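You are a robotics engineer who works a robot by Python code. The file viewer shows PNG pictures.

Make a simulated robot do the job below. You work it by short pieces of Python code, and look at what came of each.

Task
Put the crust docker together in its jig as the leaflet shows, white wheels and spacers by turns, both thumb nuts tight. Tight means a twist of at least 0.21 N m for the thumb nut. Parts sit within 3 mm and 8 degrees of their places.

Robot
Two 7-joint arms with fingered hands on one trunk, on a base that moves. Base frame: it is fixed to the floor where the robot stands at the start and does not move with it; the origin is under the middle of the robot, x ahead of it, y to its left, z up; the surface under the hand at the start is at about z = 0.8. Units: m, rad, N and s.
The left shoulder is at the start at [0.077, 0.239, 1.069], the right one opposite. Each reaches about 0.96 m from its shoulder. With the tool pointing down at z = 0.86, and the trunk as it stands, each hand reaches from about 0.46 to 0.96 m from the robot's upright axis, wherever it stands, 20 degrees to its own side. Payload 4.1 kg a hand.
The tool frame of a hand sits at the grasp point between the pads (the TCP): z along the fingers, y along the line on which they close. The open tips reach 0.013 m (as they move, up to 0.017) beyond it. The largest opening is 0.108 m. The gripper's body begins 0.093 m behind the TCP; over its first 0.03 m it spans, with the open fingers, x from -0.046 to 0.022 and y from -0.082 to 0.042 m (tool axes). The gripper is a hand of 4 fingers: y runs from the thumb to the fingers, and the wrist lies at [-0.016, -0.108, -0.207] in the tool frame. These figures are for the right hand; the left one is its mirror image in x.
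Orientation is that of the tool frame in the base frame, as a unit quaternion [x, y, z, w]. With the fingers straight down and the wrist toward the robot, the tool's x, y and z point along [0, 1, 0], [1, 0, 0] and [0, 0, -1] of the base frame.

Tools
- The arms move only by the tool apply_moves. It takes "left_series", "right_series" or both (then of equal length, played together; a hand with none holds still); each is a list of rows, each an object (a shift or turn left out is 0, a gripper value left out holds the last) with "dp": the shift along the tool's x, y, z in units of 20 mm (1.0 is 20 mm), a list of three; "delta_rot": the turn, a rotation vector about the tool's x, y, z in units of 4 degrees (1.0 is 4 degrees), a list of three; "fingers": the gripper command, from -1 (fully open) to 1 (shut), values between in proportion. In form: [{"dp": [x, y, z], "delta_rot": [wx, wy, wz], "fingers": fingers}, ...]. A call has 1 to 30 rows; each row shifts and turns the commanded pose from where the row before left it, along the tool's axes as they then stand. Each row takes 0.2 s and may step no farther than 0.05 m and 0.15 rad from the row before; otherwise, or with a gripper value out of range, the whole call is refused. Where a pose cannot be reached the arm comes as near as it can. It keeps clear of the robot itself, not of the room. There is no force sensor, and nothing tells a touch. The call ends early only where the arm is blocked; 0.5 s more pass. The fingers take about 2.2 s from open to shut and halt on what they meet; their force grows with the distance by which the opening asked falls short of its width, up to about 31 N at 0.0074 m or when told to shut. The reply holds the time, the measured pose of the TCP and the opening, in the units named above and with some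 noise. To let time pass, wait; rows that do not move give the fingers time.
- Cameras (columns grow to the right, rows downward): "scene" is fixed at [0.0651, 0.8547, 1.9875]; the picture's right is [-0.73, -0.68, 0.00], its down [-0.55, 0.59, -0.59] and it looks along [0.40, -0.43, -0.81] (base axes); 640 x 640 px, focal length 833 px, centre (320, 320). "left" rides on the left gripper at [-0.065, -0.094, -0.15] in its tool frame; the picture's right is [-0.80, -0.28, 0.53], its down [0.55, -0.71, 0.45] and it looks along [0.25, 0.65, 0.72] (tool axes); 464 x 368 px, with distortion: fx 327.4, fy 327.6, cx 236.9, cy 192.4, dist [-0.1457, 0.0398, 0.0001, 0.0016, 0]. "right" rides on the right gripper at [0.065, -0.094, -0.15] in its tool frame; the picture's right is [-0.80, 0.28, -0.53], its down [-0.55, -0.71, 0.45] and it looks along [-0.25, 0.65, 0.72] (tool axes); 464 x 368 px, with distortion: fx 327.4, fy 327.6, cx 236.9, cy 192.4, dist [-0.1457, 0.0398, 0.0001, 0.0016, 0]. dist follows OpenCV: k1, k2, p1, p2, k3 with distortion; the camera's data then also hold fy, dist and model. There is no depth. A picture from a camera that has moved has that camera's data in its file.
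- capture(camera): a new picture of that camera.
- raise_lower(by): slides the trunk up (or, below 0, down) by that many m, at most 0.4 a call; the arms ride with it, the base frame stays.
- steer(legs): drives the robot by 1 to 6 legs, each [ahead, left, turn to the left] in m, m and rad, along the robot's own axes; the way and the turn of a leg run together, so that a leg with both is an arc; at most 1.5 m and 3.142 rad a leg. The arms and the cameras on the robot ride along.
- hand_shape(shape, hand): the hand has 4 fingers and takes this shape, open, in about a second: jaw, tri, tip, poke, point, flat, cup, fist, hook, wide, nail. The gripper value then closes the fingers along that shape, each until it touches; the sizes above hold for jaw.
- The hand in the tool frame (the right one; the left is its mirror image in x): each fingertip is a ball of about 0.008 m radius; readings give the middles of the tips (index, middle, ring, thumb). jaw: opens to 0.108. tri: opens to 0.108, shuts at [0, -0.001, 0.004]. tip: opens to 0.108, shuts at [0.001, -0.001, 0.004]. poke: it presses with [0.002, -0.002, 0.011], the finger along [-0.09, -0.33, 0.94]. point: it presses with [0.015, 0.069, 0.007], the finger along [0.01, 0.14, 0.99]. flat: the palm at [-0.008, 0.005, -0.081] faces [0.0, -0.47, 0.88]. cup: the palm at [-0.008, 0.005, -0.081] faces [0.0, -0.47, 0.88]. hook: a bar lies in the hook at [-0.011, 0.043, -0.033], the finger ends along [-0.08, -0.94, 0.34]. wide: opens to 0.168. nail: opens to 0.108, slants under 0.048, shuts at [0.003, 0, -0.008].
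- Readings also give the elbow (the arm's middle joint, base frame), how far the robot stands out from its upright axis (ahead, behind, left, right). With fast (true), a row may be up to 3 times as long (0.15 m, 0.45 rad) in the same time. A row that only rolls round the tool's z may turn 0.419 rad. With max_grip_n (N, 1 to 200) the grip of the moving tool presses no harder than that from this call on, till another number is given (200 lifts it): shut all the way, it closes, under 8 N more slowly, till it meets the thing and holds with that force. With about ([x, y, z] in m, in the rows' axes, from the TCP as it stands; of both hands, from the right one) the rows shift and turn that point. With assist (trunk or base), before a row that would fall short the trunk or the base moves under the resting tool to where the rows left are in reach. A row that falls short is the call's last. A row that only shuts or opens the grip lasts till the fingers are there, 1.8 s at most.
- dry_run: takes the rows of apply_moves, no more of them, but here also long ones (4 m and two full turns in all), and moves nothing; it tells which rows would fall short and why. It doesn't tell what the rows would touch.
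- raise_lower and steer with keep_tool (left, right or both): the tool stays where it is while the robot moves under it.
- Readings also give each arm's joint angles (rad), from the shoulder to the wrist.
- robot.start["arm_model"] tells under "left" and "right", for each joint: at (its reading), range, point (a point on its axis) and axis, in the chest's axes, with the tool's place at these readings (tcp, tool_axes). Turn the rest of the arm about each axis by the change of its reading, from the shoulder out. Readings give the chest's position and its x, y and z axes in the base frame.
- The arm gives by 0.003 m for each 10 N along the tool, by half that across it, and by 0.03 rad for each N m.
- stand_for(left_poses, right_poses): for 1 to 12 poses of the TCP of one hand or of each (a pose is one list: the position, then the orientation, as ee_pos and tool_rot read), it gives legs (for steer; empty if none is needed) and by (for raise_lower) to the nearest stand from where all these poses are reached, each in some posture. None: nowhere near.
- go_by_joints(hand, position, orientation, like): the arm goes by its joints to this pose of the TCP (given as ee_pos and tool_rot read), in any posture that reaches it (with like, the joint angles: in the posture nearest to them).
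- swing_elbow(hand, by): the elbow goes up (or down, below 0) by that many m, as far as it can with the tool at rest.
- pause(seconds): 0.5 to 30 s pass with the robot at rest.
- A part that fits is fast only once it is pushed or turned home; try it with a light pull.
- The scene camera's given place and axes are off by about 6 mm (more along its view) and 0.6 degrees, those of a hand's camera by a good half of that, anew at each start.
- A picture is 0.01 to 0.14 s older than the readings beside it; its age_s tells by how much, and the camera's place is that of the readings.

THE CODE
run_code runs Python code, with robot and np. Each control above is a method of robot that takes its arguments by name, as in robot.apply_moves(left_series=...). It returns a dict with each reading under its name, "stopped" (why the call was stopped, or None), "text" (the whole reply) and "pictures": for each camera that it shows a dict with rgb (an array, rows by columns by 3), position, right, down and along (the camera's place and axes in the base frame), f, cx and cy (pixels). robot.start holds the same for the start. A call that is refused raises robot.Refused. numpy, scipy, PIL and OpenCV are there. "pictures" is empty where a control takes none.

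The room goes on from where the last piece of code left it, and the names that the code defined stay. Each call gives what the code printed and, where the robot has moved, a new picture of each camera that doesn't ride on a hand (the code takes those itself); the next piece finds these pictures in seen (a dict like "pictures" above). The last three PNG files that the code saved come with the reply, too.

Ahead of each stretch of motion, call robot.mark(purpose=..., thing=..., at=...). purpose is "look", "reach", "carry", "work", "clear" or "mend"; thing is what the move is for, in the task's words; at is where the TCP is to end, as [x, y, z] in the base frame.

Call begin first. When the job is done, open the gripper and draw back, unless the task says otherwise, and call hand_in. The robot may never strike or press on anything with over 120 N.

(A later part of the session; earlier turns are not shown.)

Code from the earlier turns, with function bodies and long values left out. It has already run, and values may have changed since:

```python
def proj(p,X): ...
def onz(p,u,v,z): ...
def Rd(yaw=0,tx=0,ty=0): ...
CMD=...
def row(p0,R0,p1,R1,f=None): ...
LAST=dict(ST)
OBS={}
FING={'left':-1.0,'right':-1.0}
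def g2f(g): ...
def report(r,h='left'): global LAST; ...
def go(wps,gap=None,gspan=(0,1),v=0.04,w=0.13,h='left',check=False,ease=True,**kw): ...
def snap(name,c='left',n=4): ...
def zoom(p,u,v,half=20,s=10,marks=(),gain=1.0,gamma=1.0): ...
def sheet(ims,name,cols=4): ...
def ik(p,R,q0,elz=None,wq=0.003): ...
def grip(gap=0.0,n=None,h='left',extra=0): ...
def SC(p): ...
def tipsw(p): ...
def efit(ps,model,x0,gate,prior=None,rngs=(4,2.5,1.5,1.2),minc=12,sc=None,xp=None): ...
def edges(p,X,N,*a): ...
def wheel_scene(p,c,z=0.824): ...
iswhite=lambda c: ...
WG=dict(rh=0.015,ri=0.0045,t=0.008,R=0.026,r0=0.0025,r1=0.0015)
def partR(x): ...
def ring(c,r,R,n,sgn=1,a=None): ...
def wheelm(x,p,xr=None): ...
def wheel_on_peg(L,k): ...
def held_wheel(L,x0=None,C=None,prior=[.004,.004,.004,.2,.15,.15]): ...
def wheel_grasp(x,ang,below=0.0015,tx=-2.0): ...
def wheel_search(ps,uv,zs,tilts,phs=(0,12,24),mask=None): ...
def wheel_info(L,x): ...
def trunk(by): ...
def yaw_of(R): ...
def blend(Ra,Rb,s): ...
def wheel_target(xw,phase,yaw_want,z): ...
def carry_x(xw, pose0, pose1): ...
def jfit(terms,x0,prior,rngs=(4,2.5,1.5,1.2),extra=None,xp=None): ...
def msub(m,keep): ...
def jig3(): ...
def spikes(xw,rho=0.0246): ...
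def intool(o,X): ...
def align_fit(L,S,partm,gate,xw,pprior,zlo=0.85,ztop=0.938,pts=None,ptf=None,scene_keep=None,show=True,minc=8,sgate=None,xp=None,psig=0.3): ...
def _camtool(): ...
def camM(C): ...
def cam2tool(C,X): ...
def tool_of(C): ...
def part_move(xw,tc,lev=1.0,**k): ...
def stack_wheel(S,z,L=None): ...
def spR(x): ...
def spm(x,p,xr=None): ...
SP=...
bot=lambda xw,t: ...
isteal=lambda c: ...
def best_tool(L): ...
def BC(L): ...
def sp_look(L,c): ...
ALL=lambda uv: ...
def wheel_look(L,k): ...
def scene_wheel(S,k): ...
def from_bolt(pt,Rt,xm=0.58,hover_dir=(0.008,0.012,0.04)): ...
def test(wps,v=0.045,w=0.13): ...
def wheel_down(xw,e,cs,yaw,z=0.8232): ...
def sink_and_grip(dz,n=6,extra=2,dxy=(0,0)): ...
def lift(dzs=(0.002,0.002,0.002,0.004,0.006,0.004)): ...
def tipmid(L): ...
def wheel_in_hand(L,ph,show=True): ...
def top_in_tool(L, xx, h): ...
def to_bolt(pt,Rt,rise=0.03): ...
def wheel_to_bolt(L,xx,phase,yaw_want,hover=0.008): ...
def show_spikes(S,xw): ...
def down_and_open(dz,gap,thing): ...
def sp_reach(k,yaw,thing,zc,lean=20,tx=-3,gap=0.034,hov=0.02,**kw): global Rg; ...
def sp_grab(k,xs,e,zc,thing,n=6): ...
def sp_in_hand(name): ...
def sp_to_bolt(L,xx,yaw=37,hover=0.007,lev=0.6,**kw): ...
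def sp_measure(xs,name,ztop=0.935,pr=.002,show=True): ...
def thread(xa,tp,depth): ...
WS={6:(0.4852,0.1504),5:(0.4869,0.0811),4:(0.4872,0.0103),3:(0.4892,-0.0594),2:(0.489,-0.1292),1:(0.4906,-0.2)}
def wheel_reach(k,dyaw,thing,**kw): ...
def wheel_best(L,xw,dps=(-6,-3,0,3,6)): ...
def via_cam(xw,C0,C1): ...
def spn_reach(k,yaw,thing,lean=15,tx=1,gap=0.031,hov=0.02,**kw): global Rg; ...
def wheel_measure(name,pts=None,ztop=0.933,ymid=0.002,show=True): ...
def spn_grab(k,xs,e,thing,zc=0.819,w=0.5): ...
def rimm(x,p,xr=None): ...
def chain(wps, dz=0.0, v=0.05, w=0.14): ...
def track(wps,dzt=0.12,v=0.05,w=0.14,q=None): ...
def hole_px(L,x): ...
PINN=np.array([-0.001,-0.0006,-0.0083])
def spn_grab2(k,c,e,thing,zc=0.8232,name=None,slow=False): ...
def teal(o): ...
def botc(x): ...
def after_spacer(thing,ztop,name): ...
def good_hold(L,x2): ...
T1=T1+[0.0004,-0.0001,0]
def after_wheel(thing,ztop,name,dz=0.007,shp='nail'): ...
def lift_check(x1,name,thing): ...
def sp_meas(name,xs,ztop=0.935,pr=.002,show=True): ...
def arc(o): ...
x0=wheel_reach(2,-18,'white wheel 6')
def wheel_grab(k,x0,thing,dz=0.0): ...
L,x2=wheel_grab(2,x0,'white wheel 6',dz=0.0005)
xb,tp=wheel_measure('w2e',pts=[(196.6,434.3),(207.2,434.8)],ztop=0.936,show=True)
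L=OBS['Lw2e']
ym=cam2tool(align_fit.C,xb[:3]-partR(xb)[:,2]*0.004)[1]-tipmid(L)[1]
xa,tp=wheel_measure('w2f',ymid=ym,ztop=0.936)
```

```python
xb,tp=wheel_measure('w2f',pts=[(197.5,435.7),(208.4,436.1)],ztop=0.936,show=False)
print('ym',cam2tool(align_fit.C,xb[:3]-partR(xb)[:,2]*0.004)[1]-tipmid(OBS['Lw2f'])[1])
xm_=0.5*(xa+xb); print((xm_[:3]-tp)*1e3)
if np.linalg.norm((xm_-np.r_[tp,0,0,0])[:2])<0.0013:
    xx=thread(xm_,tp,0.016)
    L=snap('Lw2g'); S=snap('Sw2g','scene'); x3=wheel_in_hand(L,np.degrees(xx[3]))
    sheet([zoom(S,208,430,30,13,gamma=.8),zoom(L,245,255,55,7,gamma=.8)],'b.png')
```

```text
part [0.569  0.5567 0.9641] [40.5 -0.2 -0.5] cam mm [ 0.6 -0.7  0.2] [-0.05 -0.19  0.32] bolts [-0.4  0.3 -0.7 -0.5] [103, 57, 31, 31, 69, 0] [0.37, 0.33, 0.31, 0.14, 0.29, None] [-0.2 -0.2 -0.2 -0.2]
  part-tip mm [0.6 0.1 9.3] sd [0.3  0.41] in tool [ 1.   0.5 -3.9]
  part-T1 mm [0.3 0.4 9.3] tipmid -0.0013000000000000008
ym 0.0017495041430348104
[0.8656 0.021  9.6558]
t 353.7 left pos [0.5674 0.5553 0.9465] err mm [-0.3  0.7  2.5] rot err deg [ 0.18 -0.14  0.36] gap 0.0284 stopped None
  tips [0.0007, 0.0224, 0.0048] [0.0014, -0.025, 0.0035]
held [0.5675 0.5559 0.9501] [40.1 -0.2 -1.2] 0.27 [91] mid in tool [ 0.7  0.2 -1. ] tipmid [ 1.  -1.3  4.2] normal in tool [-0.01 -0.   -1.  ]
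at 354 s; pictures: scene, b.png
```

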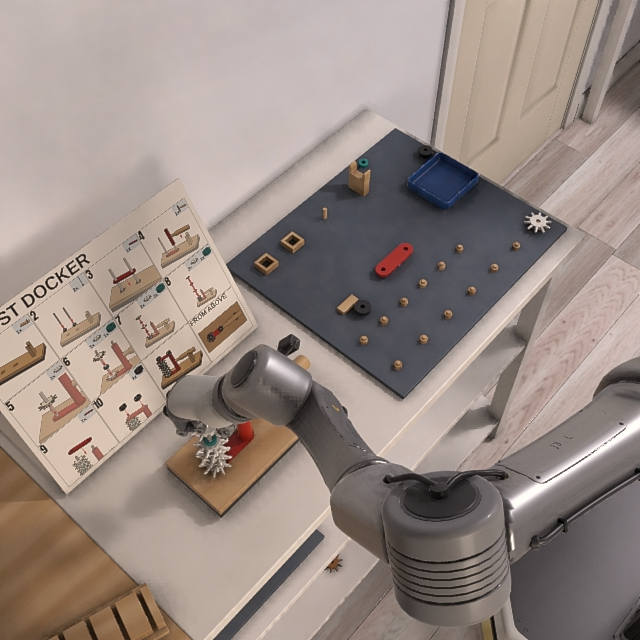

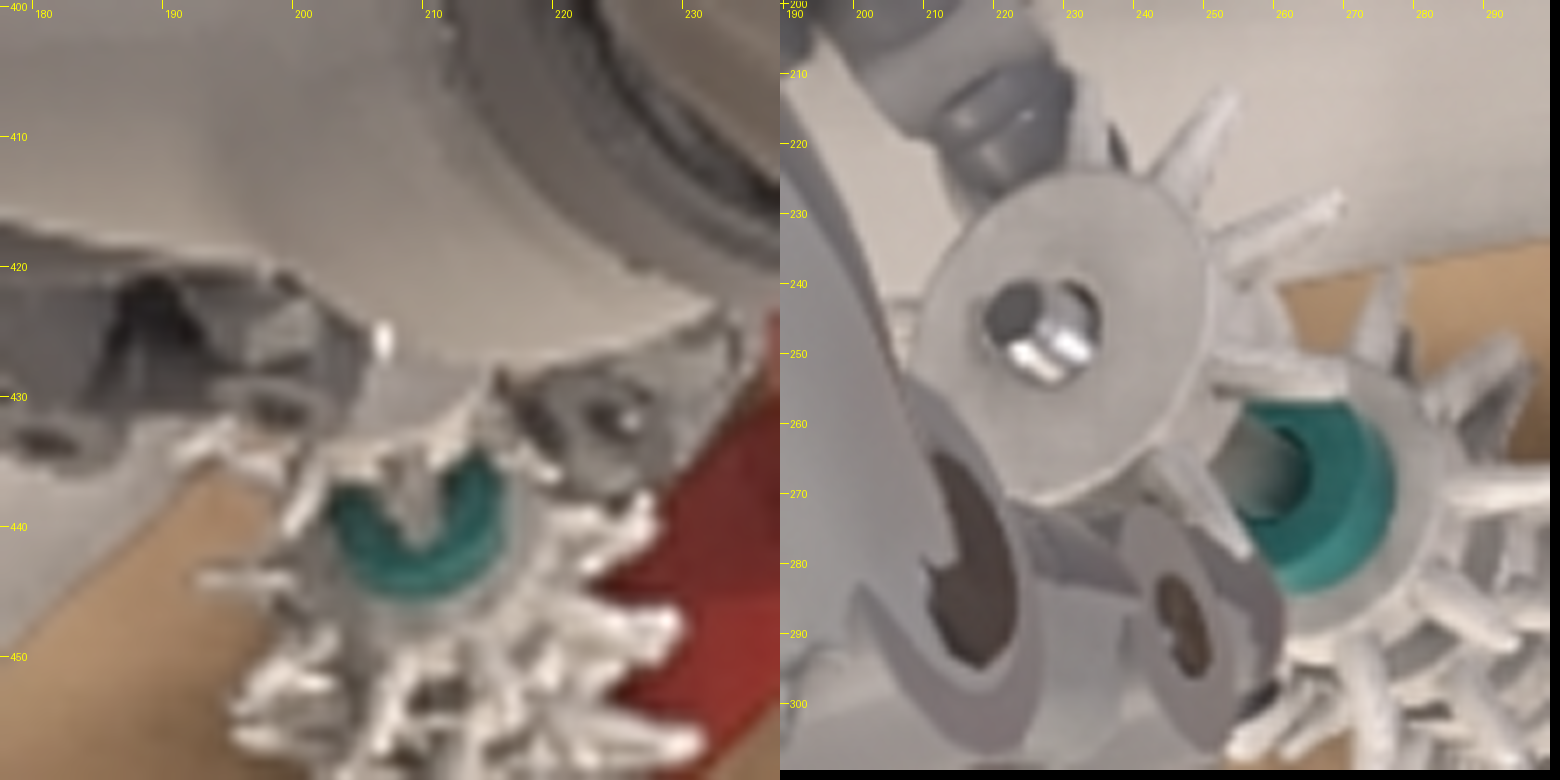

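```python
after_wheel('white wheel 6',0.9185,'w2i')
print(LAST['left_joint angles'],LAST['chest position'])
```

```text
t 354.4 left pos [0.5669 0.5561 0.9368] err mm [-0.8  1.5 -0.2] rot err deg [ 0.09 -0.08  0.26] gap 0.0284 stopped None
t 355.3 left pos [0.5688 0.5548 0.938 ] err mm [1.1 0.2 1. ] rot err deg [ 0.18 -0.14  0.2 ] gap 0.1016 stopped None
stack wheel [0.5681 0.5567 0.918 ] 5.3 (0.26, [88])
[1.532, 1.761, -2.082, 2.035, 0.723, -0.661, 1.555] [0.0026, 0.0007, 1.1873]
at 355 s; pictures: scene, b.png
```

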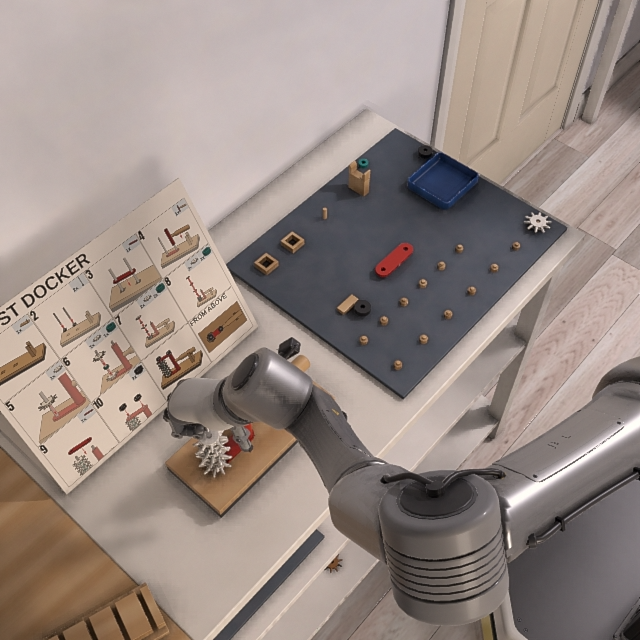

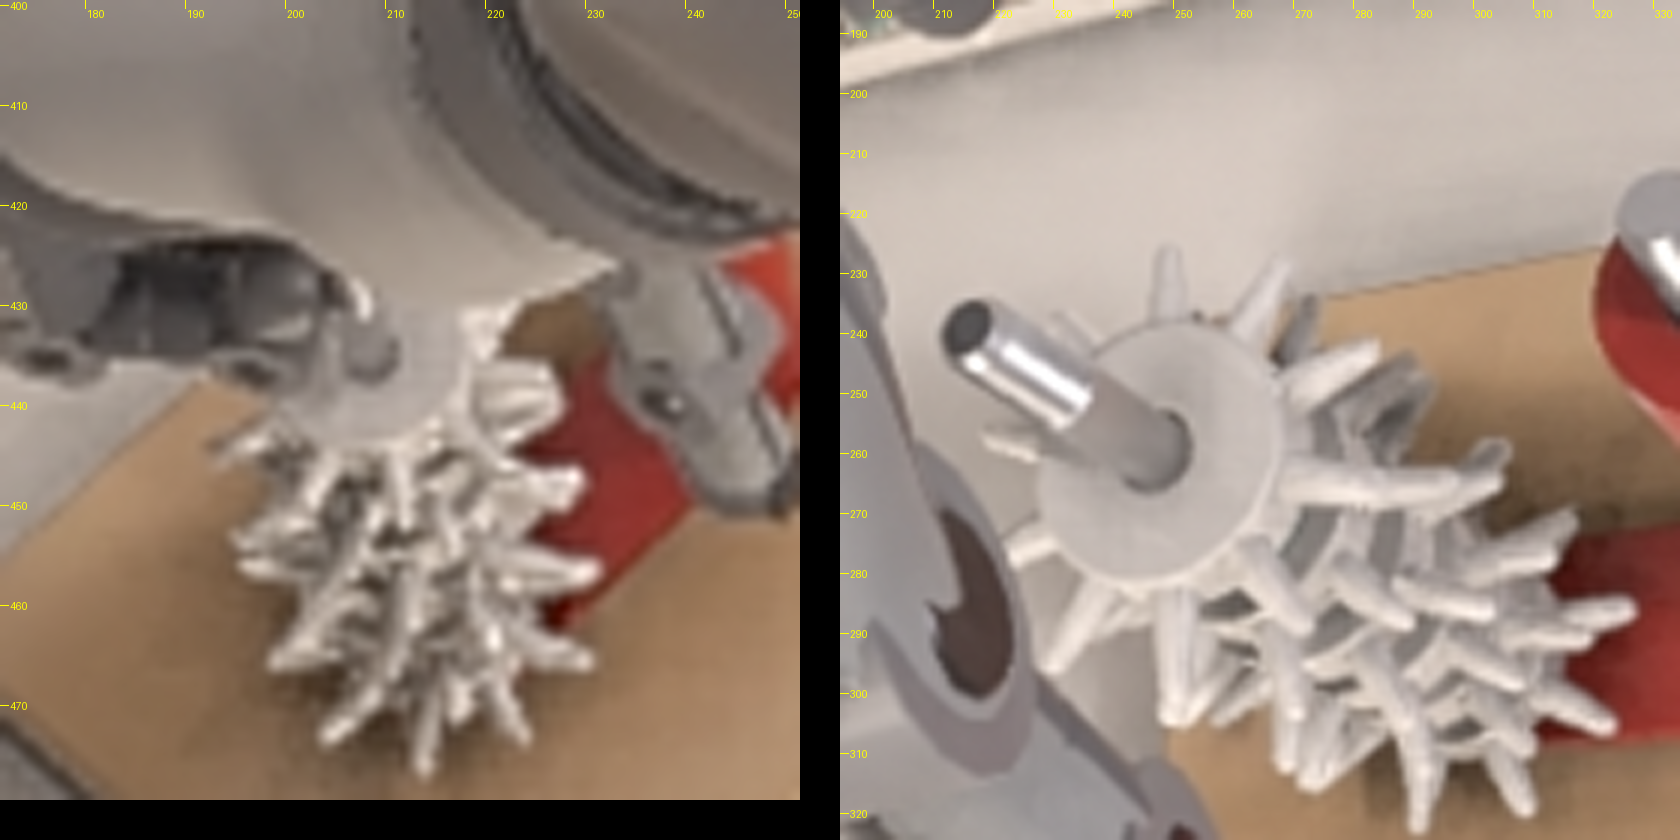

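```python
S=snap('Sall6','scene',n=8); D=SC(S)
sheet([zoom(S,361,170,24,16,gamma=.7),zoom(S,430,160,24,16,gamma=.6),zoom(S,356,305,24,16,gamma=.6),zoom(S,395,260,24,16,gamma=.7)],'a.png',cols=2)
q0=np.array(LAST['left_joint angles'])
poses={'sp5 y0':(np.r_[SP[5][:2],0.815],Rd(0,-1.2,15)),'sp5 y-20':(np.r_[SP[5][:2],0.815],Rd(-20,-1.2,15)),'sp5 y-40':(np.r_[SP[5][:2],0.815],Rd(-40,-1.2,15)),
 'nut far':(np.array([0.775,-0.21,0.82]),Rd(-30,0,0)),'nut far lean':(np.array([0.775,-0.21,0.82]),Rd(-30,0,15)),'w1':(np.array([0.4906,-0.2,0.82]),Rd(-18,0,0)),'w1b':(np.array([0.4906,-0.2,0.82]),Rd(-54,0,0)),'link':(np.array([0.632,0.052,0.82]),Rd(0,0,0)),
 'nut2':(np.array([0.603,0.176,0.82]),Rd(90,0,0)),'T1':(T1,Rd(38,0,15)),'T1v':(T1,Rd(38,0,0)),'T1up':(T1+[0,-0.08,0.045],Rd(30,0,0))}
for tz in(0.12,0.04,0,-0.04,-0.08,-0.12,-0.16):
    out=[]
    for k,(p,R) in poses.items():
        q,e,el=ik(p-[0,0,tz],R,q0); out.append('%s:%.0fmm q4=%.2f'%(k,e*1e3,q[3]))
    print(tz,' | '.join(out))
```

```text
0.12 sp5 y0:8mm q4=0.36 | sp5 y-20:3mm q4=0.37 | sp5 y-40:0mm q4=0.43 | nut far:0mm q4=0.38 | nut far lean:1mm q4=0.37 | w1:0mm q4=1.84 | w1b:0mm q4=1.83 | link:0mm q4=1.92 | nut2:0mm q4=1.78 | T1:0mm q4=2.04 | T1v:0mm q4=2.06 | T1up:0mm q4=2.22
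0.04 sp5 y0:4mm q4=0.37 | sp5 y-20:0mm q4=0.63 | sp5 y-40:0mm q4=0.79 | nut far:0mm q4=0.77 | nut far lean:0mm q4=0.70 | w1:0mm q4=1.95 | w1b:0mm q4=1.95 | link:0mm q4=2.03 | nut2:0mm q4=1.87 | T1:0mm q4=2.07 | T1v:0mm q4=2.09 | T1up:0mm q4=2.22
0 sp5 y0:2mm q4=0.37 | sp5 y-20:0mm q4=0.72 | sp5 y-40:0mm q4=0.86 | nut far:0mm q4=0.83 | nut far lean:0mm q4=0.77 | w1:0mm q4=1.99 | w1b:0mm q4=1.99 | link:0mm q4=2.07 | nut2:0mm q4=1.90 | T1:0mm q4=2.06 | T1v:0mm q4=2.08 | T1up:0mm q4=2.20
-0.04 sp5 y0:2mm q4=0.37 | sp5 y-20:0mm q4=0.76 | sp5 y-40:0mm q4=0.89 | nut far:0mm q4=0.86 | nut far lean:0mm q4=0.81 | w1:0mm q4=2.01 | w1b:0mm q4=2.01 | link:0mm q4=2.09 | nut2:0mm q4=1.91 | T1:0mm q4=2.04 | T1v:0mm q4=2.06 | T1up:0mm q4=2.16
-0.08 sp5 y0:2mm q4=0.37 | sp5 y-20:0mm q4=0.78 | sp5 y-40:0mm q4=0.90 | nut far:0mm q4=0.87 | nut far lean:0mm q4=0.82 | w1:0mm q4=2.02 | w1b:0mm q4=2.03 | link:0mm q4=2.11 | nut2:0mm q4=1.90 | T1:0mm q4=2.00 | T1v:0mm q4=2.02 | T1up:0mm q4=2.11
-0.12 sp5 y0:2mm q4=0.37 | sp5 y-20:0mm q4=0.76 | sp5 y-40:0mm q4=0.89 | nut far:0mm q4=0.85 | nut far lean:0mm q4=0.80 | w1:0mm q4=2.02 | w1b:0mm q4=2.03 | link:0mm q4=2.11 | nut2:0mm q4=1.89 | T1:0mm q4=1.96 | T1v:0mm q4=1.98 | T1up:0mm q4=2.05
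-0.16 sp5 y0:2mm q4=0.37 | sp5 y-20:0mm q4=0.71 | sp5 y-40:0mm q4=0.85 | nut far:0mm q4=0.80 | nut far lean:0mm q4=0.75 | w1:0mm q4=2.01 | w1b:0mm q4=2.02 | link:0mm q4=2.09 | nut2:0mm q4=1.87 | T1:0mm q4=1.90 | T1v:0mm q4=1.92 | T1up:0mm q4=1.97
at 355 s; pictures: a.png
```

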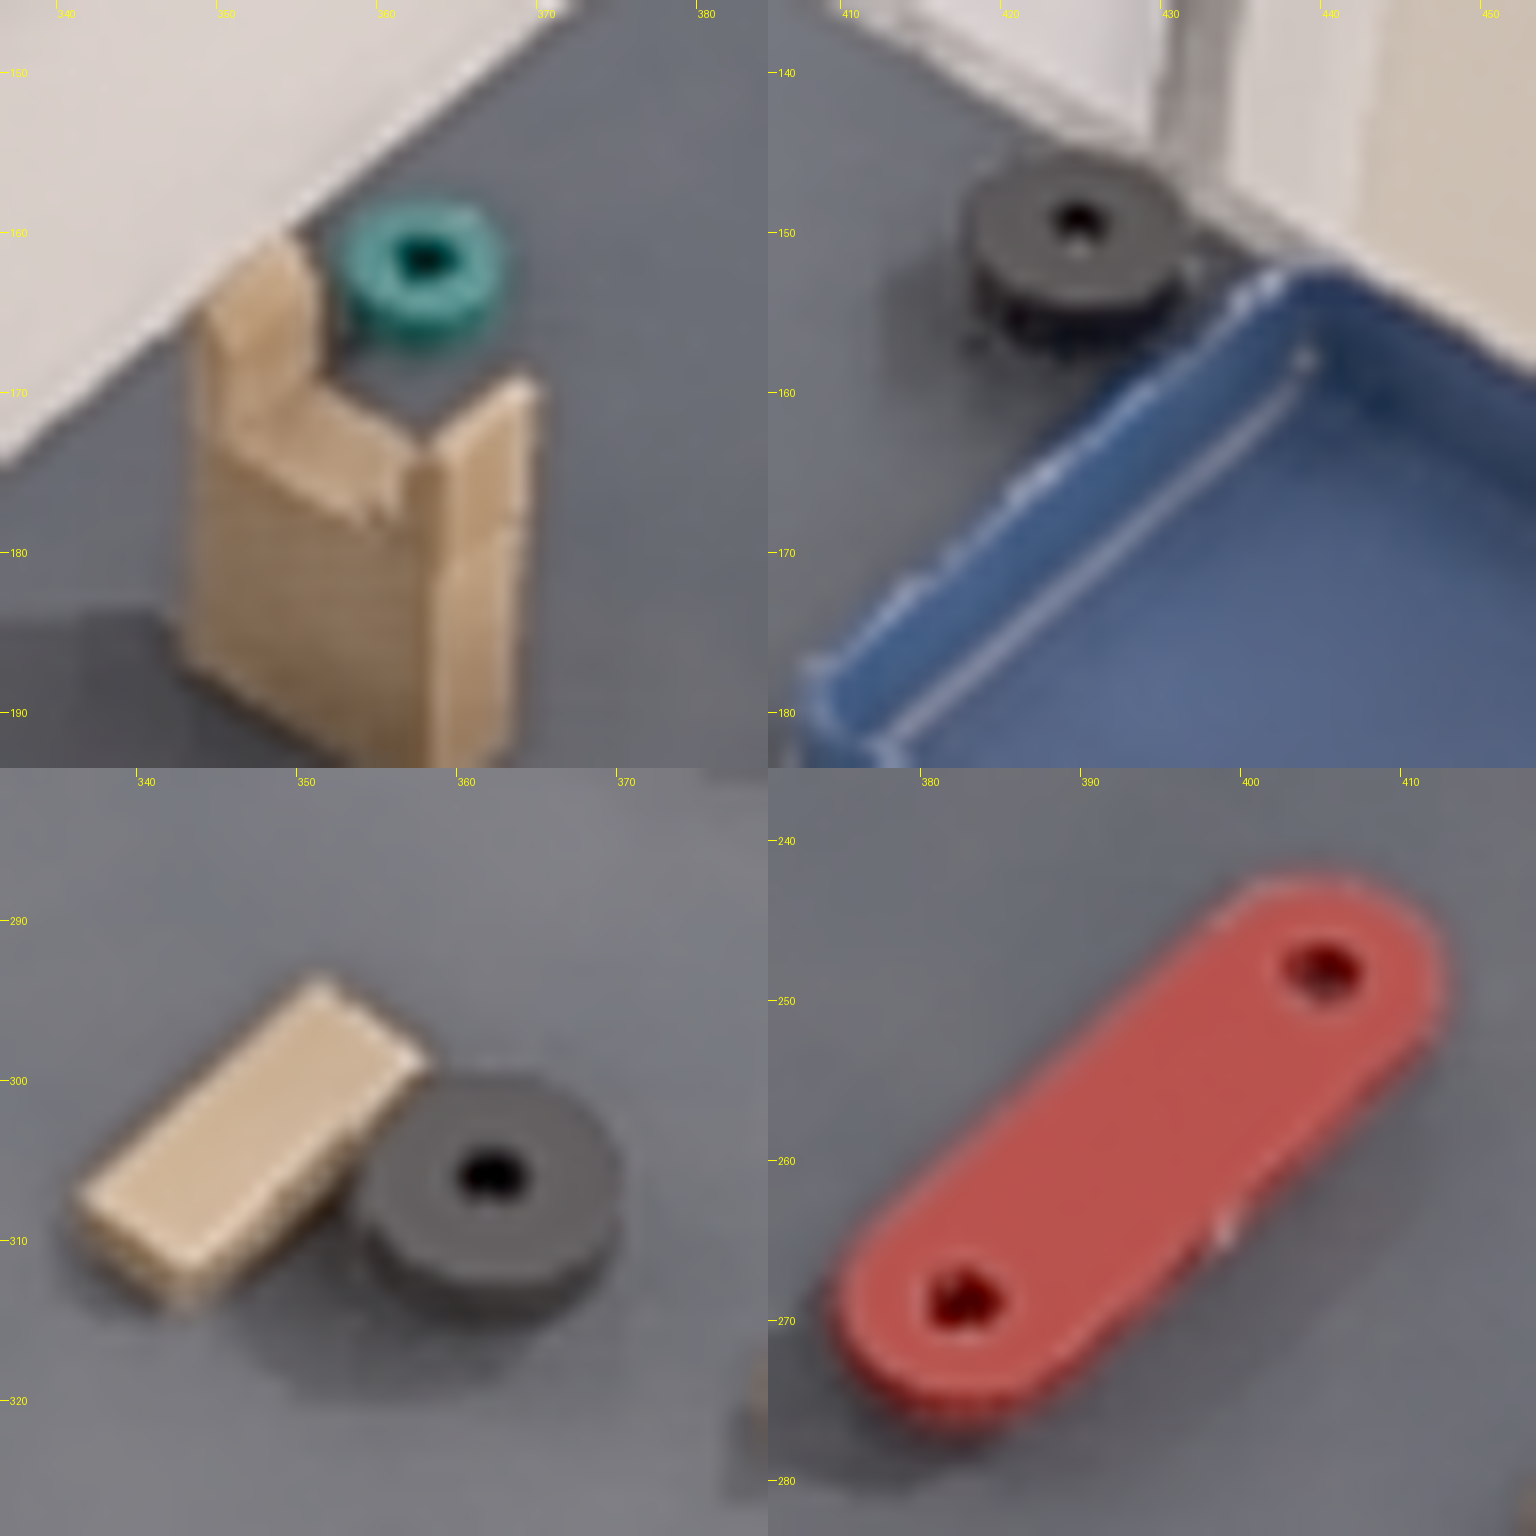

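```python
print('far nut',onz(D,424.9,149.3,0.8265),'nut2',onz(D,362.2,306.0,0.8265),'sp',onz(D,363,161.7,0.8195))
edges.inner=True
xs5=efit([D],spm,np.r_[onz(D,363,161.7,0.8195),0,0],isteal,prior=[.004,.004,1e-5,1e-4,1e-4],rngs=(3,2,1.2),minc=8); print(xs5,efit.rms,efit.n)
for u,v in [(349,165),(354.5,160.2),(369.3,169),(363,174)]: print(onz(D,u,v,0.87))
Rg=Rd(-22,-1.2,15); pg=np.r_[xs5[:2],0.8198]-Rg@PINN
p0,R0=CMD['left']; dzt=0.09
way=[(np.r_[p0[:2],0.985],R0),(np.array([0.60,p0[1]-0.10,1.005]),blend(R0,Rg,0.2)),(np.array([0.70,0.2,1.0]),blend(R0,Rg,0.6)),(pg+[-0.015,0.01,0.03+dzt+0.015],blend(R0,Rg,0.97)),(pg+[0,0,0.024+dzt],Rg)]
print(test(way))
Q=track(way); print(Q[-1].round(2),Q.min(0).round(2),Q.max(0).round(2))
Rt=Rd(40,0,15); back=[(pg,Rg),(pg+[0,0,0.035],Rg),(pg+[-0.005,-0.003,0.085],Rg),(np.array([0.70,0.2,0.95]),blend(Rg,Rt,0.5)),(T1+[0.004,-0.085,0.035],blend(Rg,Rt,0.9)),(T1+[0,0,0.007],Rt)]
print(chain(way+[(p+[0,0,dzt],R) for p,R in back]))
Rw=Rd(-18,0,0); pw=np.r_[WS[1],0.82]
w1=[(np.r_[T1[:2],0.985],Rt),(np.array([0.58,0.466,1.0]),blend(Rt,Rw,.3)),(np.array([0.56,0.13,0.945]),blend(Rt,Rw,.75)),(pw+[0.008,0.012,0.04],Rw),(pw,Rw)]
print(chain(way+[(p+[0,0,dzt],R) for p,R in back+w1]))
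```

```text
far nut [ 0.7675 -0.207   0.8265] nut2 [0.6006 0.1765 0.8265] sp [ 0.8408 -0.101   0.8195]
[ 0.8413 -0.1013  0.8195  0.      0.    ] 0.26 [66]
[ 0.8211 -0.0347  0.87  ]
[ 0.822  -0.0517  0.87  ]
[ 0.7853 -0.0529  0.87  ]
[ 0.7853 -0.0346  0.87  ]
(22, 'every row is in reach')
[ 1.64  0.06 -1.83  0.72  1.3  -0.82  0.81] [ 1.58  0.06 -2.07  0.72  0.82 -0.99  0.81] [ 1.76  1.81 -1.83  2.17  1.3  -0.7   1.53]
every row is in reach
every row is in reach
at 355 s; pictures: scene
```

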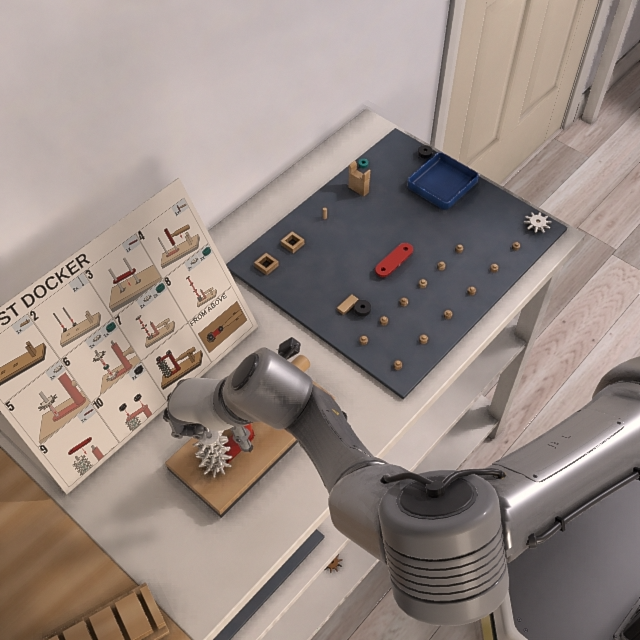

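```python
SP[5]=np.array(xs5[:3]); SP[5][2]=0.8195
robot.mark(purpose='reach',thing='teal spacer 6',at=[SP[5][0],SP[5][1],0.812])
way[-1]=(pg+[0,0,0.028+dzt],Rg)
go(way,gap=0.031,gspan=(0.2,0.7),v=0.045,w=0.13,check=True,max_grip_n=30)
L=snap('Lsp5h'); S=snap('Ssp5h','scene'); C=BC(L); print(LAST['left_joint angles'],LAST['left_elbow'] if 'left_elbow' in LAST else '')
xs,e=sp_look(L,SP[5])
sheet([zoom(L,240,220,140,3,gamma=.8,marks=[proj(C,spm(xs,C)[0])]),zoom(S,350,170,140,3)],'a.png')
```

```text
t 361.2 left pos [ 0.8453 -0.0973  0.933 ] err mm [2.1 1.4 2.9] rot err deg [ 0.09 -0.21 -0.06] gap 0.031 stopped None
[1.672, 0.106, -1.857, 0.801, 1.299, -0.808, 0.859] [0.4597, 0.1232, 1.2083]
spacer [ 0.8398 -0.1015  0.8195] 0.22 [65] cmd-best [-1.4 -1.  -2.1]
at 361 s; pictures: scene, a.png
```

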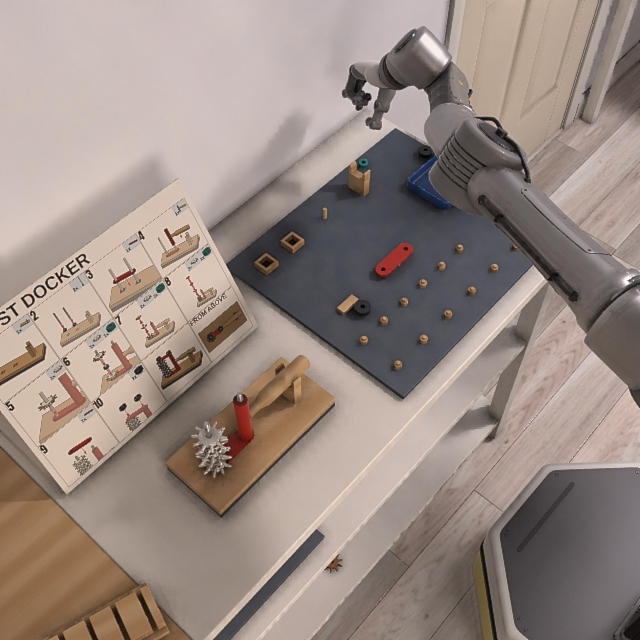

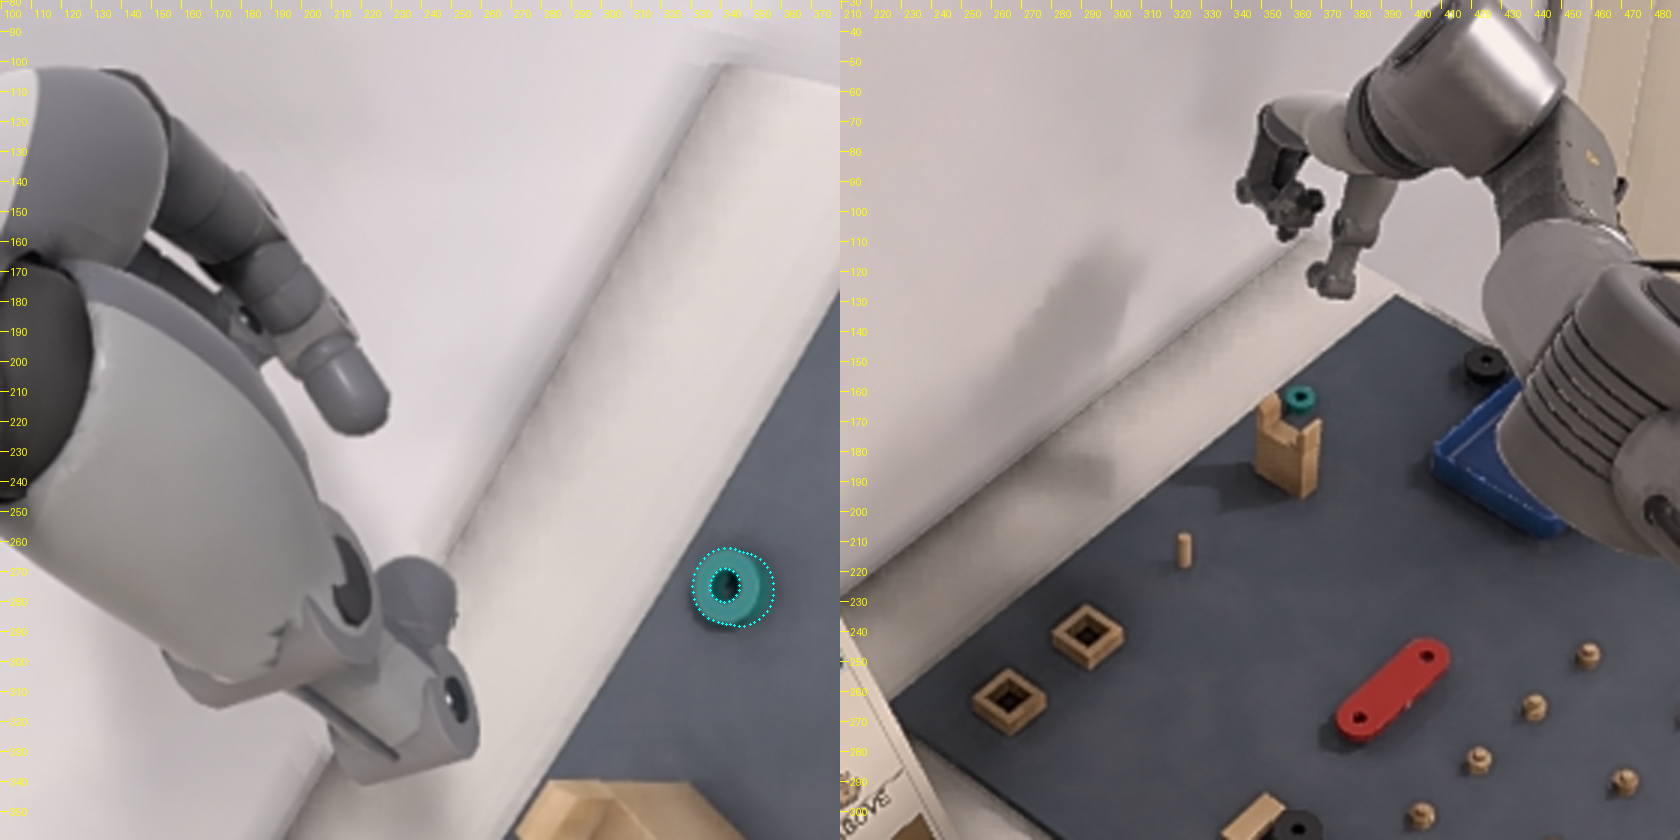

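```python
trunk(-0.09)
L=snap('Lsp5a'); S=snap('Ssp5a','scene'); xs,e=sp_look(L,SP[5]); C=BC(L); print(LAST['left_joint angles'],LAST['left_fingertips'])
edges.inner=True
xj=efit([C,SC(S)],spm,np.r_[xs[:3],0,0],isteal,prior=[.004,.004,.003,1e-4,1e-4],rngs=(3,2,1.2),minc=8); print('joint',xj[:3],efit.rms,efit.n)
sheet([zoom(L,240,270,90,5,gamma=.8,marks=[proj(C,spm(xs,C)[0])]+list(proj(C,np.array(tipsw(L))[[0,3]]))),zoom(S,365,150,50,9,marks=[proj(SC(S),spm(xj,SC(S))[0])])],'a.png')
```

```text
t 362.8 left pos [ 0.8442 -0.0971  0.8439] err mm [1.  1.6 3.8] rot err deg [ 0.09 -0.21 -0.06] gap 0.031 stopped None
[0.005, -0.0024, 1.0981]
spacer [ 0.839  -0.1016  0.8195] 0.36 [69] cmd-best [-0.6 -0.8 -2.7]
[1.682, 0.105, -1.874, 0.801, 1.318, -0.803, 0.859] [[-0.0008, 0.0222, -0.008], [0.0101, -0.0038, -0.0514], [0.0271, -0.0079, -0.06], [-0.0004, -0.0243, -0.0092]]
joint [ 0.8402 -0.1011  0.8182] 0.34 [69, 59]
at 363 s; pictures: scene, a.png
```

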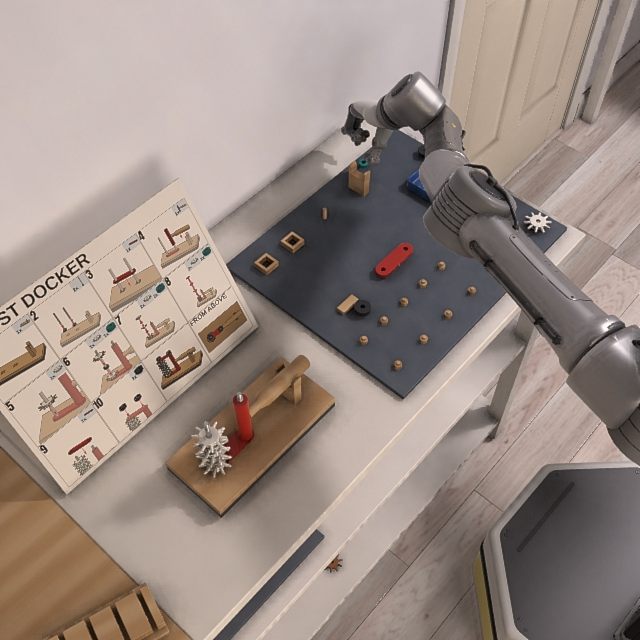

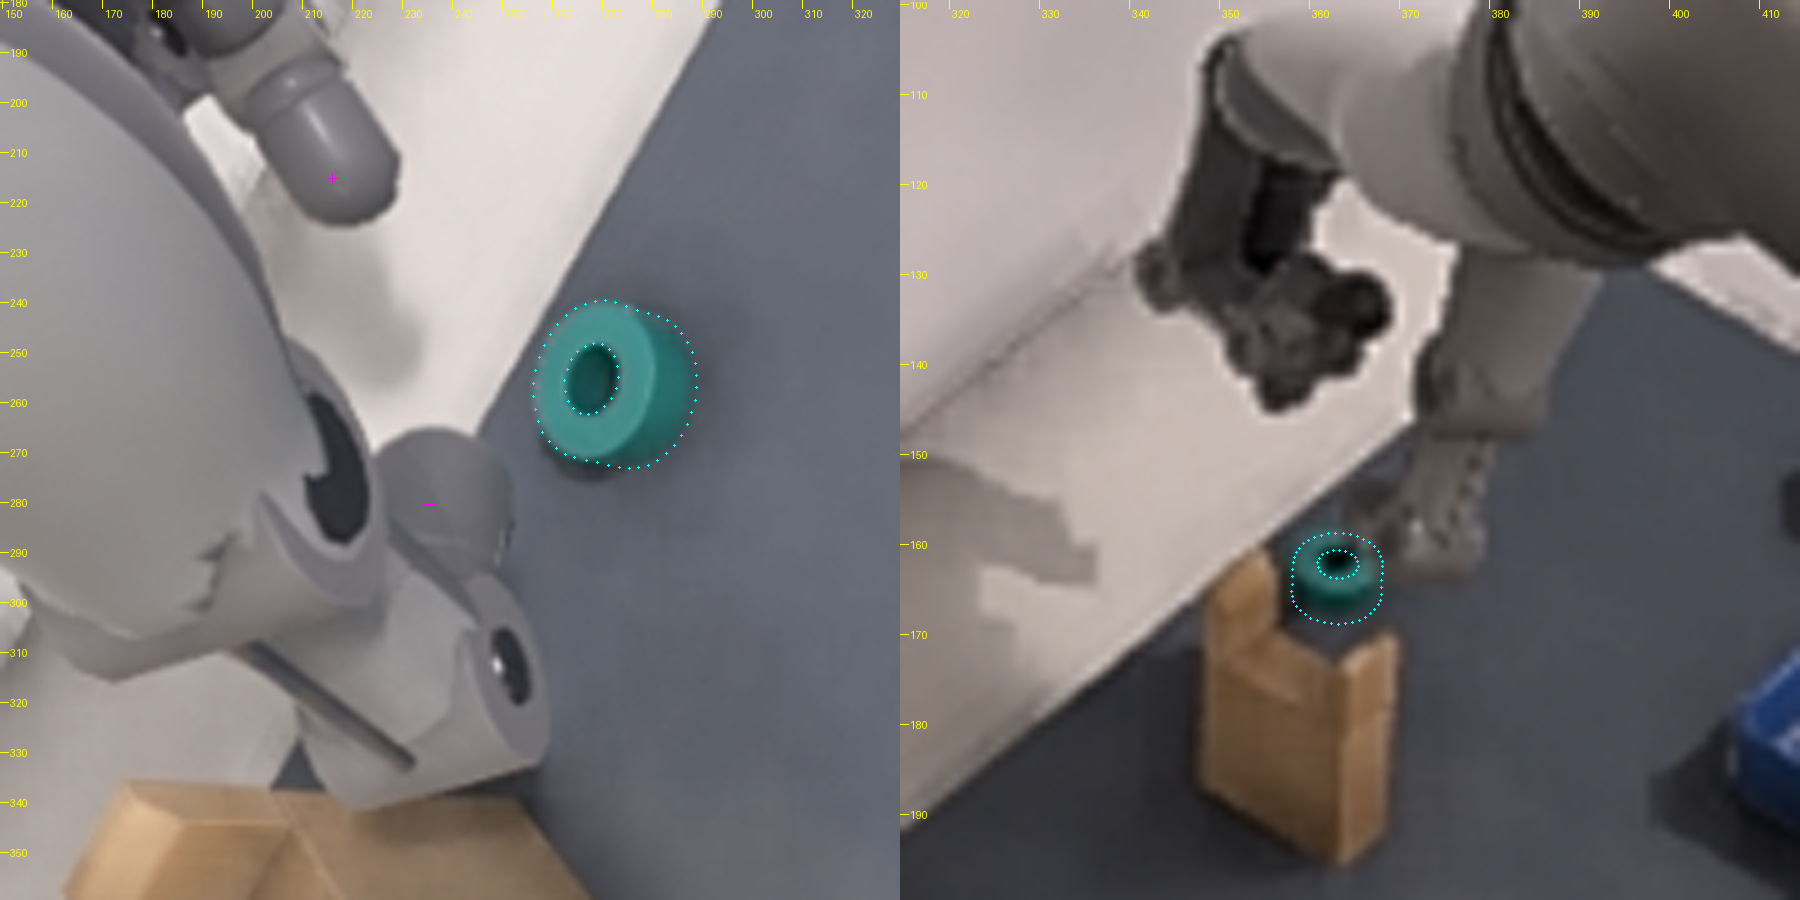

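```python
for k in OBS:
    if k.startswith('Lsp') and k[-1] in 'ag':
        o=OBS[k]; print(k,'cmd',o['cmd'][0].round(4),'cmd-best',((o['cmd'][0]-best_tool(o)[0])*1e3).round(1))
Xt=PINN+Rg.T@np.array([0,0,-0.004]); Cw=BC(L); pt_,Rt_=best_tool(L); print(Xt,proj(Cw,pt_+Rt_@Xt))
print('top in tool now',cam2tool(Cw,xj[:3]),'hand-only free z:')
xh=efit([Cw],spm,np.r_[xs[:3],0,0],isteal,prior=[.004,.004,.006,1e-4,1e-4],rngs=(3,2,1.2),minc=8); print(xh[:3],efit.rms)
Lh=OBS['Lsp5h']; x2_=efit([Cw,BC(Lh)],spm,np.r_[xs[:3],0,0],isteal,prior=[.004,.004,.006,1e-4,1e-4],rngs=(3,2,1.2),minc=8); print('two views',x2_[:3],efit.rms)
```

```text
Lsp4a cmd [0.563  0.0558 0.8464] cmd-best [-1.4  1.2  0.8]
Lsp1a cmd [0.7269 0.0572 0.8318] cmd-best [-1.1 -1.4 -0.1]
Lsp1g cmd [0.7249 0.055  0.811 ] cmd-best [-1.2 -0.8 -1.1]
Lsp2a cmd [ 0.731  -0.0213  0.8318] cmd-best [-2.2 -0.3  0.3]
Lsp2g cmd [ 0.7278 -0.0225  0.811 ] cmd-best [-1.5 -1.1 -0.9]
Lsp2ng cmd [0.7134 0.0849 0.8155] cmd-best [-1.6 -0.3 -0.4]
Lsp3a cmd [0.5918 0.0561 0.8361] cmd-best [-0.6  0.4 -0.6]
Lsp3ng cmd [0.5901 0.0561 0.8153] cmd-best [-0.8 -0.  -0.8]
Lsp5a cmd [ 0.8432 -0.0987  0.8401] cmd-best [-0.6 -0.8 -2.7]
[-0.002  -0.0007 -0.0044] [233.1395 245.6434]
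top in tool now [-0.0106 -0.0027  0.0225] hand-only free z:
[ 0.8422 -0.1002  0.8158] 0.16
two views [ 0.8414 -0.1007  0.8167] 0.24
at 363 s; pictures: none, as the robot has not moved
```

```python
c=np.array([0.8407,-0.1009,0.8175]); e5=np.array([-0.0008,-0.0008,0])
pg=np.r_[c[:2],0.8198]-Rg@PINN+e5
go([(pg+[0,0,0.009],Rg),(pg,Rg)],v=0.008); print(LAST['left_fingertips'])
L0=snap('Lsp5g'); x0=hole_px(L0,np.r_[c,0,0]); u=proj(BC(L0),x0[:3])
ims=[zoom(L0,232,248,35,11,gamma=.7)]
if abs(u[0]-234)<2.0 and abs(u[1]-245.3)<2.2:
    grip(0.0,n=5,extra=2)
    L1=snap('Lsp5m'); x1=hole_px(L1,x0); ims.append(zoom(L1,232,248,35,11,gamma=.7,marks=[proj(BC(L1),spm(x1,BC(L1))[0])]))
sheet(ims,'a.png')
```

```text
t 364.1 left pos [ 0.8427 -0.097   0.8143] err mm [0.9 2.1 2.2] rot err deg [ 0.19 -0.16  0.01] gap 0.031 stopped None
[[-0.0008, 0.0222, -0.008], [0.0101, -0.0038, -0.0514], [0.0271, -0.0079, -0.06], [-0.0004, -0.0243, -0.0092]]
  top px [232.59 245.14] tilt [ 0.4 -0.7] by tips [-2.3 -1.  -5.7] tipmid [-0.6 -1.  -8.6] 0.21 [67]
t 366.0 left pos [ 0.8435 -0.098   0.8161] err mm [1.7 1.1 4. ] rot err deg [ 0.1  -0.2  -0.16] gap 0.0114 stopped None
  tips [[-0.0036, 0.0142, -0.0081], [0.0081, -0.0042, -0.0592], [0.0265, -0.0071, -0.0669], [-0.0012, -0.0131, -0.0092]]
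  top px [234.63 242.48] tilt [2.8 0.8] by tips [-3.5  0.8 -4.3] tipmid [-2.4  0.6 -8.6] 0.2 [41]
at 366 s; pictures: scene, a.png
```

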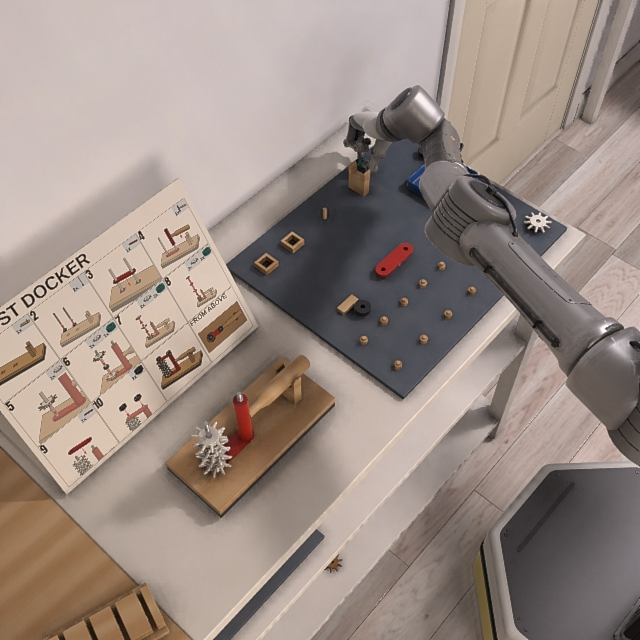

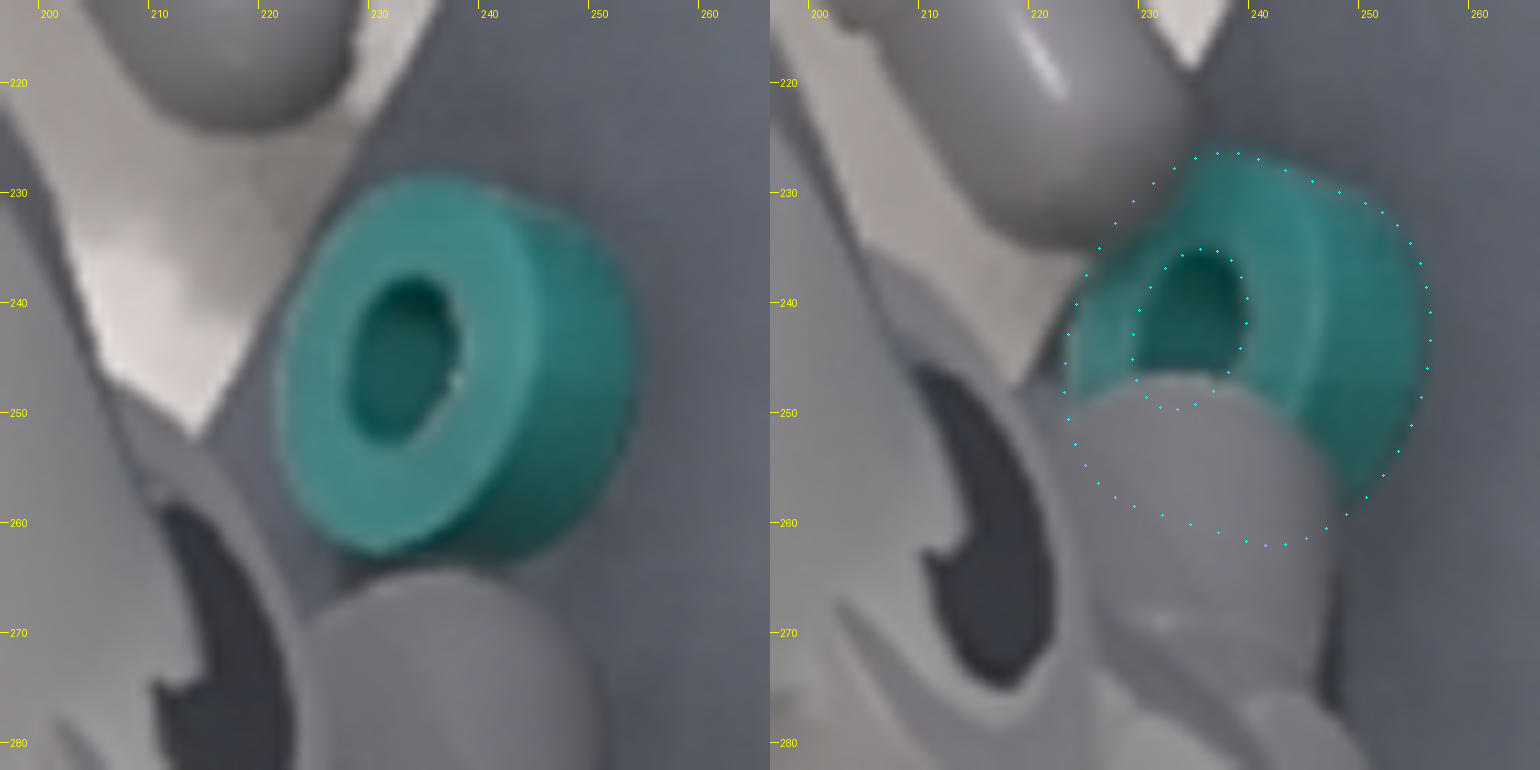

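```python
L3,x2,x3=lift_check(x1,'sp5','teal spacer 6')
```

```text
t 366.9 left pos [ 0.8427 -0.0971  0.8235] err mm [0.9 2.  3.4] rot err deg [ 0.29 -0.07 -0.13] gap 0.0123 stopped None
  tips [-0.003, 0.0143, -0.0068] [-0.0012, -0.0131, -0.0092]
  top px [235.08 241.52] tilt [9.3 5.2] by tips [-3.9  1.3 -4.2] tipmid [-2.1  0.6 -8. ] 0.24 [45]
t 368.7 left pos [ 0.8436 -0.0992  0.8484] err mm [ 1.8 -0.1  2.3] rot err deg [ 0.14 -0.04 -0.14] gap 0.0123 stopped None
  tips [-0.003, 0.0143, -0.0068] [-0.0012, -0.0131, -0.0092]
  top px [235.02 241.55] tilt [8.4 4.7] by tips [-3.9  1.2 -4.3] tipmid [-2.1  0.6 -8. ] 0.15 [46]
at 369 s; pictures: scene, a.png
```

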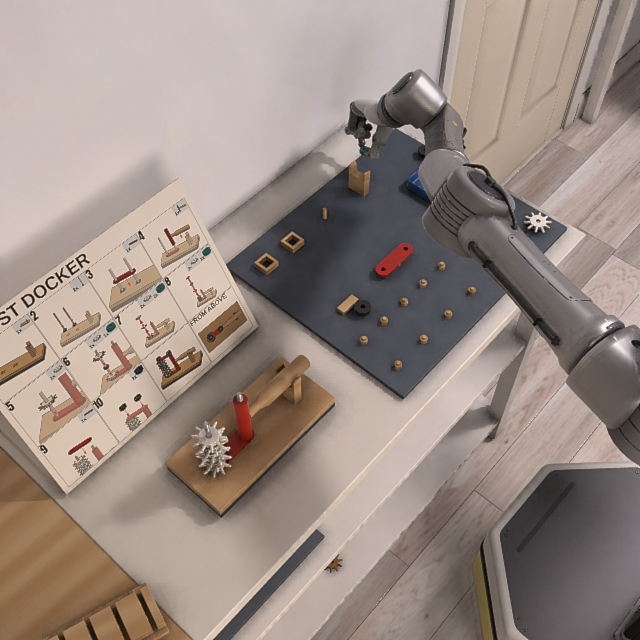

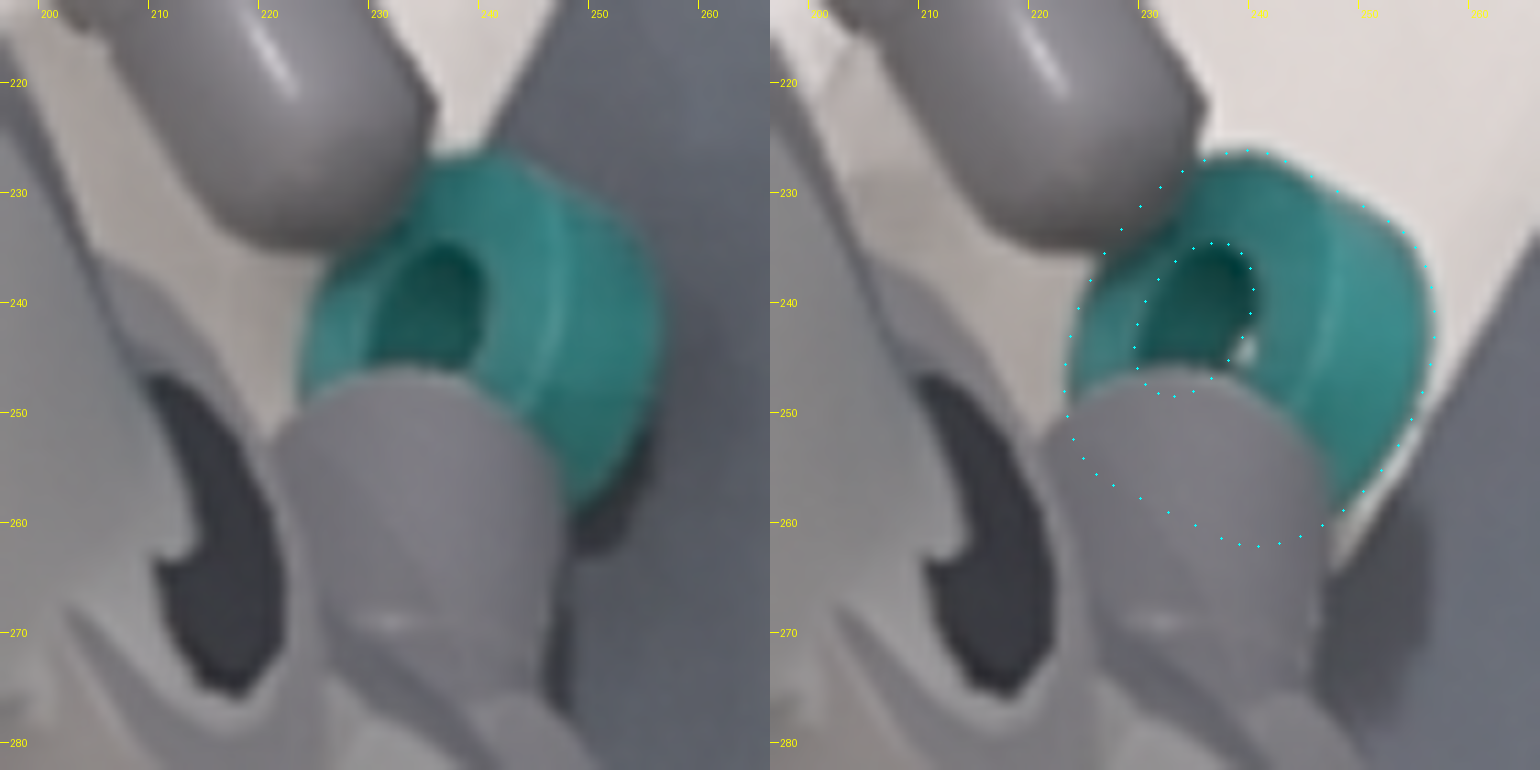

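```python
ZLO=0.922
xs=sp_to_bolt(L3,x3,yaw=40,lev=0.8,hover=0.008,rise=0.058)
assert LAST['left_finger_gap']>0.005
print(LAST['left_joint angles'],LAST['left_fingertips'])
xa,tp=sp_meas('sp5q',xs,ztop=0.938); print(hole_px(OBS['Lsp5q'],xa)); print(arc(OBS['Ssp5q']))
```

```text
t 374.1 left pos [0.5645 0.559  0.9716] err mm [0.2 0.9 3.1] rot err deg [ 0.12 -0.08  0.14] gap 0.0097 stopped None
[1.881, 1.744, -2.114, 2.154, 0.876, -1.267, 1.597] [[-0.0026, 0.0125, -0.0067], [0.0088, -0.0027, -0.0612], [0.0272, -0.0058, -0.0702], [-0.0012, -0.0131, -0.0092]]
part [0.5688 0.5566 0.9737] [ 0.1 -0.3] cam mm [ 1.8 -0.6  1.5] [-0.09 -0.27 -0.03] bolts [ 0.2  0.   0.3 -0.2] [38, 49, 27, 31, 56, 0, 16] [0.33, 0.18, 0.35, 0.23, 0.19, None, 0.23] 
  part-tip mm [-0.1  0.3 18.9] sd [0.25 0.52] in tool [-3.   1.5 -2.3]
  part-T1 mm [ 0.1  0.3 18.9] bottom-tip [-0.1  0.3 10.3]
  top px [235.34 242.54] tilt [1.3 1.4] by tips [-4.   0.3 -4.6] tipmid [-1.9 -0.3 -8. ] 0.24 [38]
[0.5676 0.5568 0.9725 0.0219 0.0253]
[(421, 204.28, 11.0), (422, 204.11, 10.6), (423, 204.04, 9.7), (424, 203.98, 7.6), (425, 204.03, 3.9)]
at 374 s; pictures: scene, a.png
```

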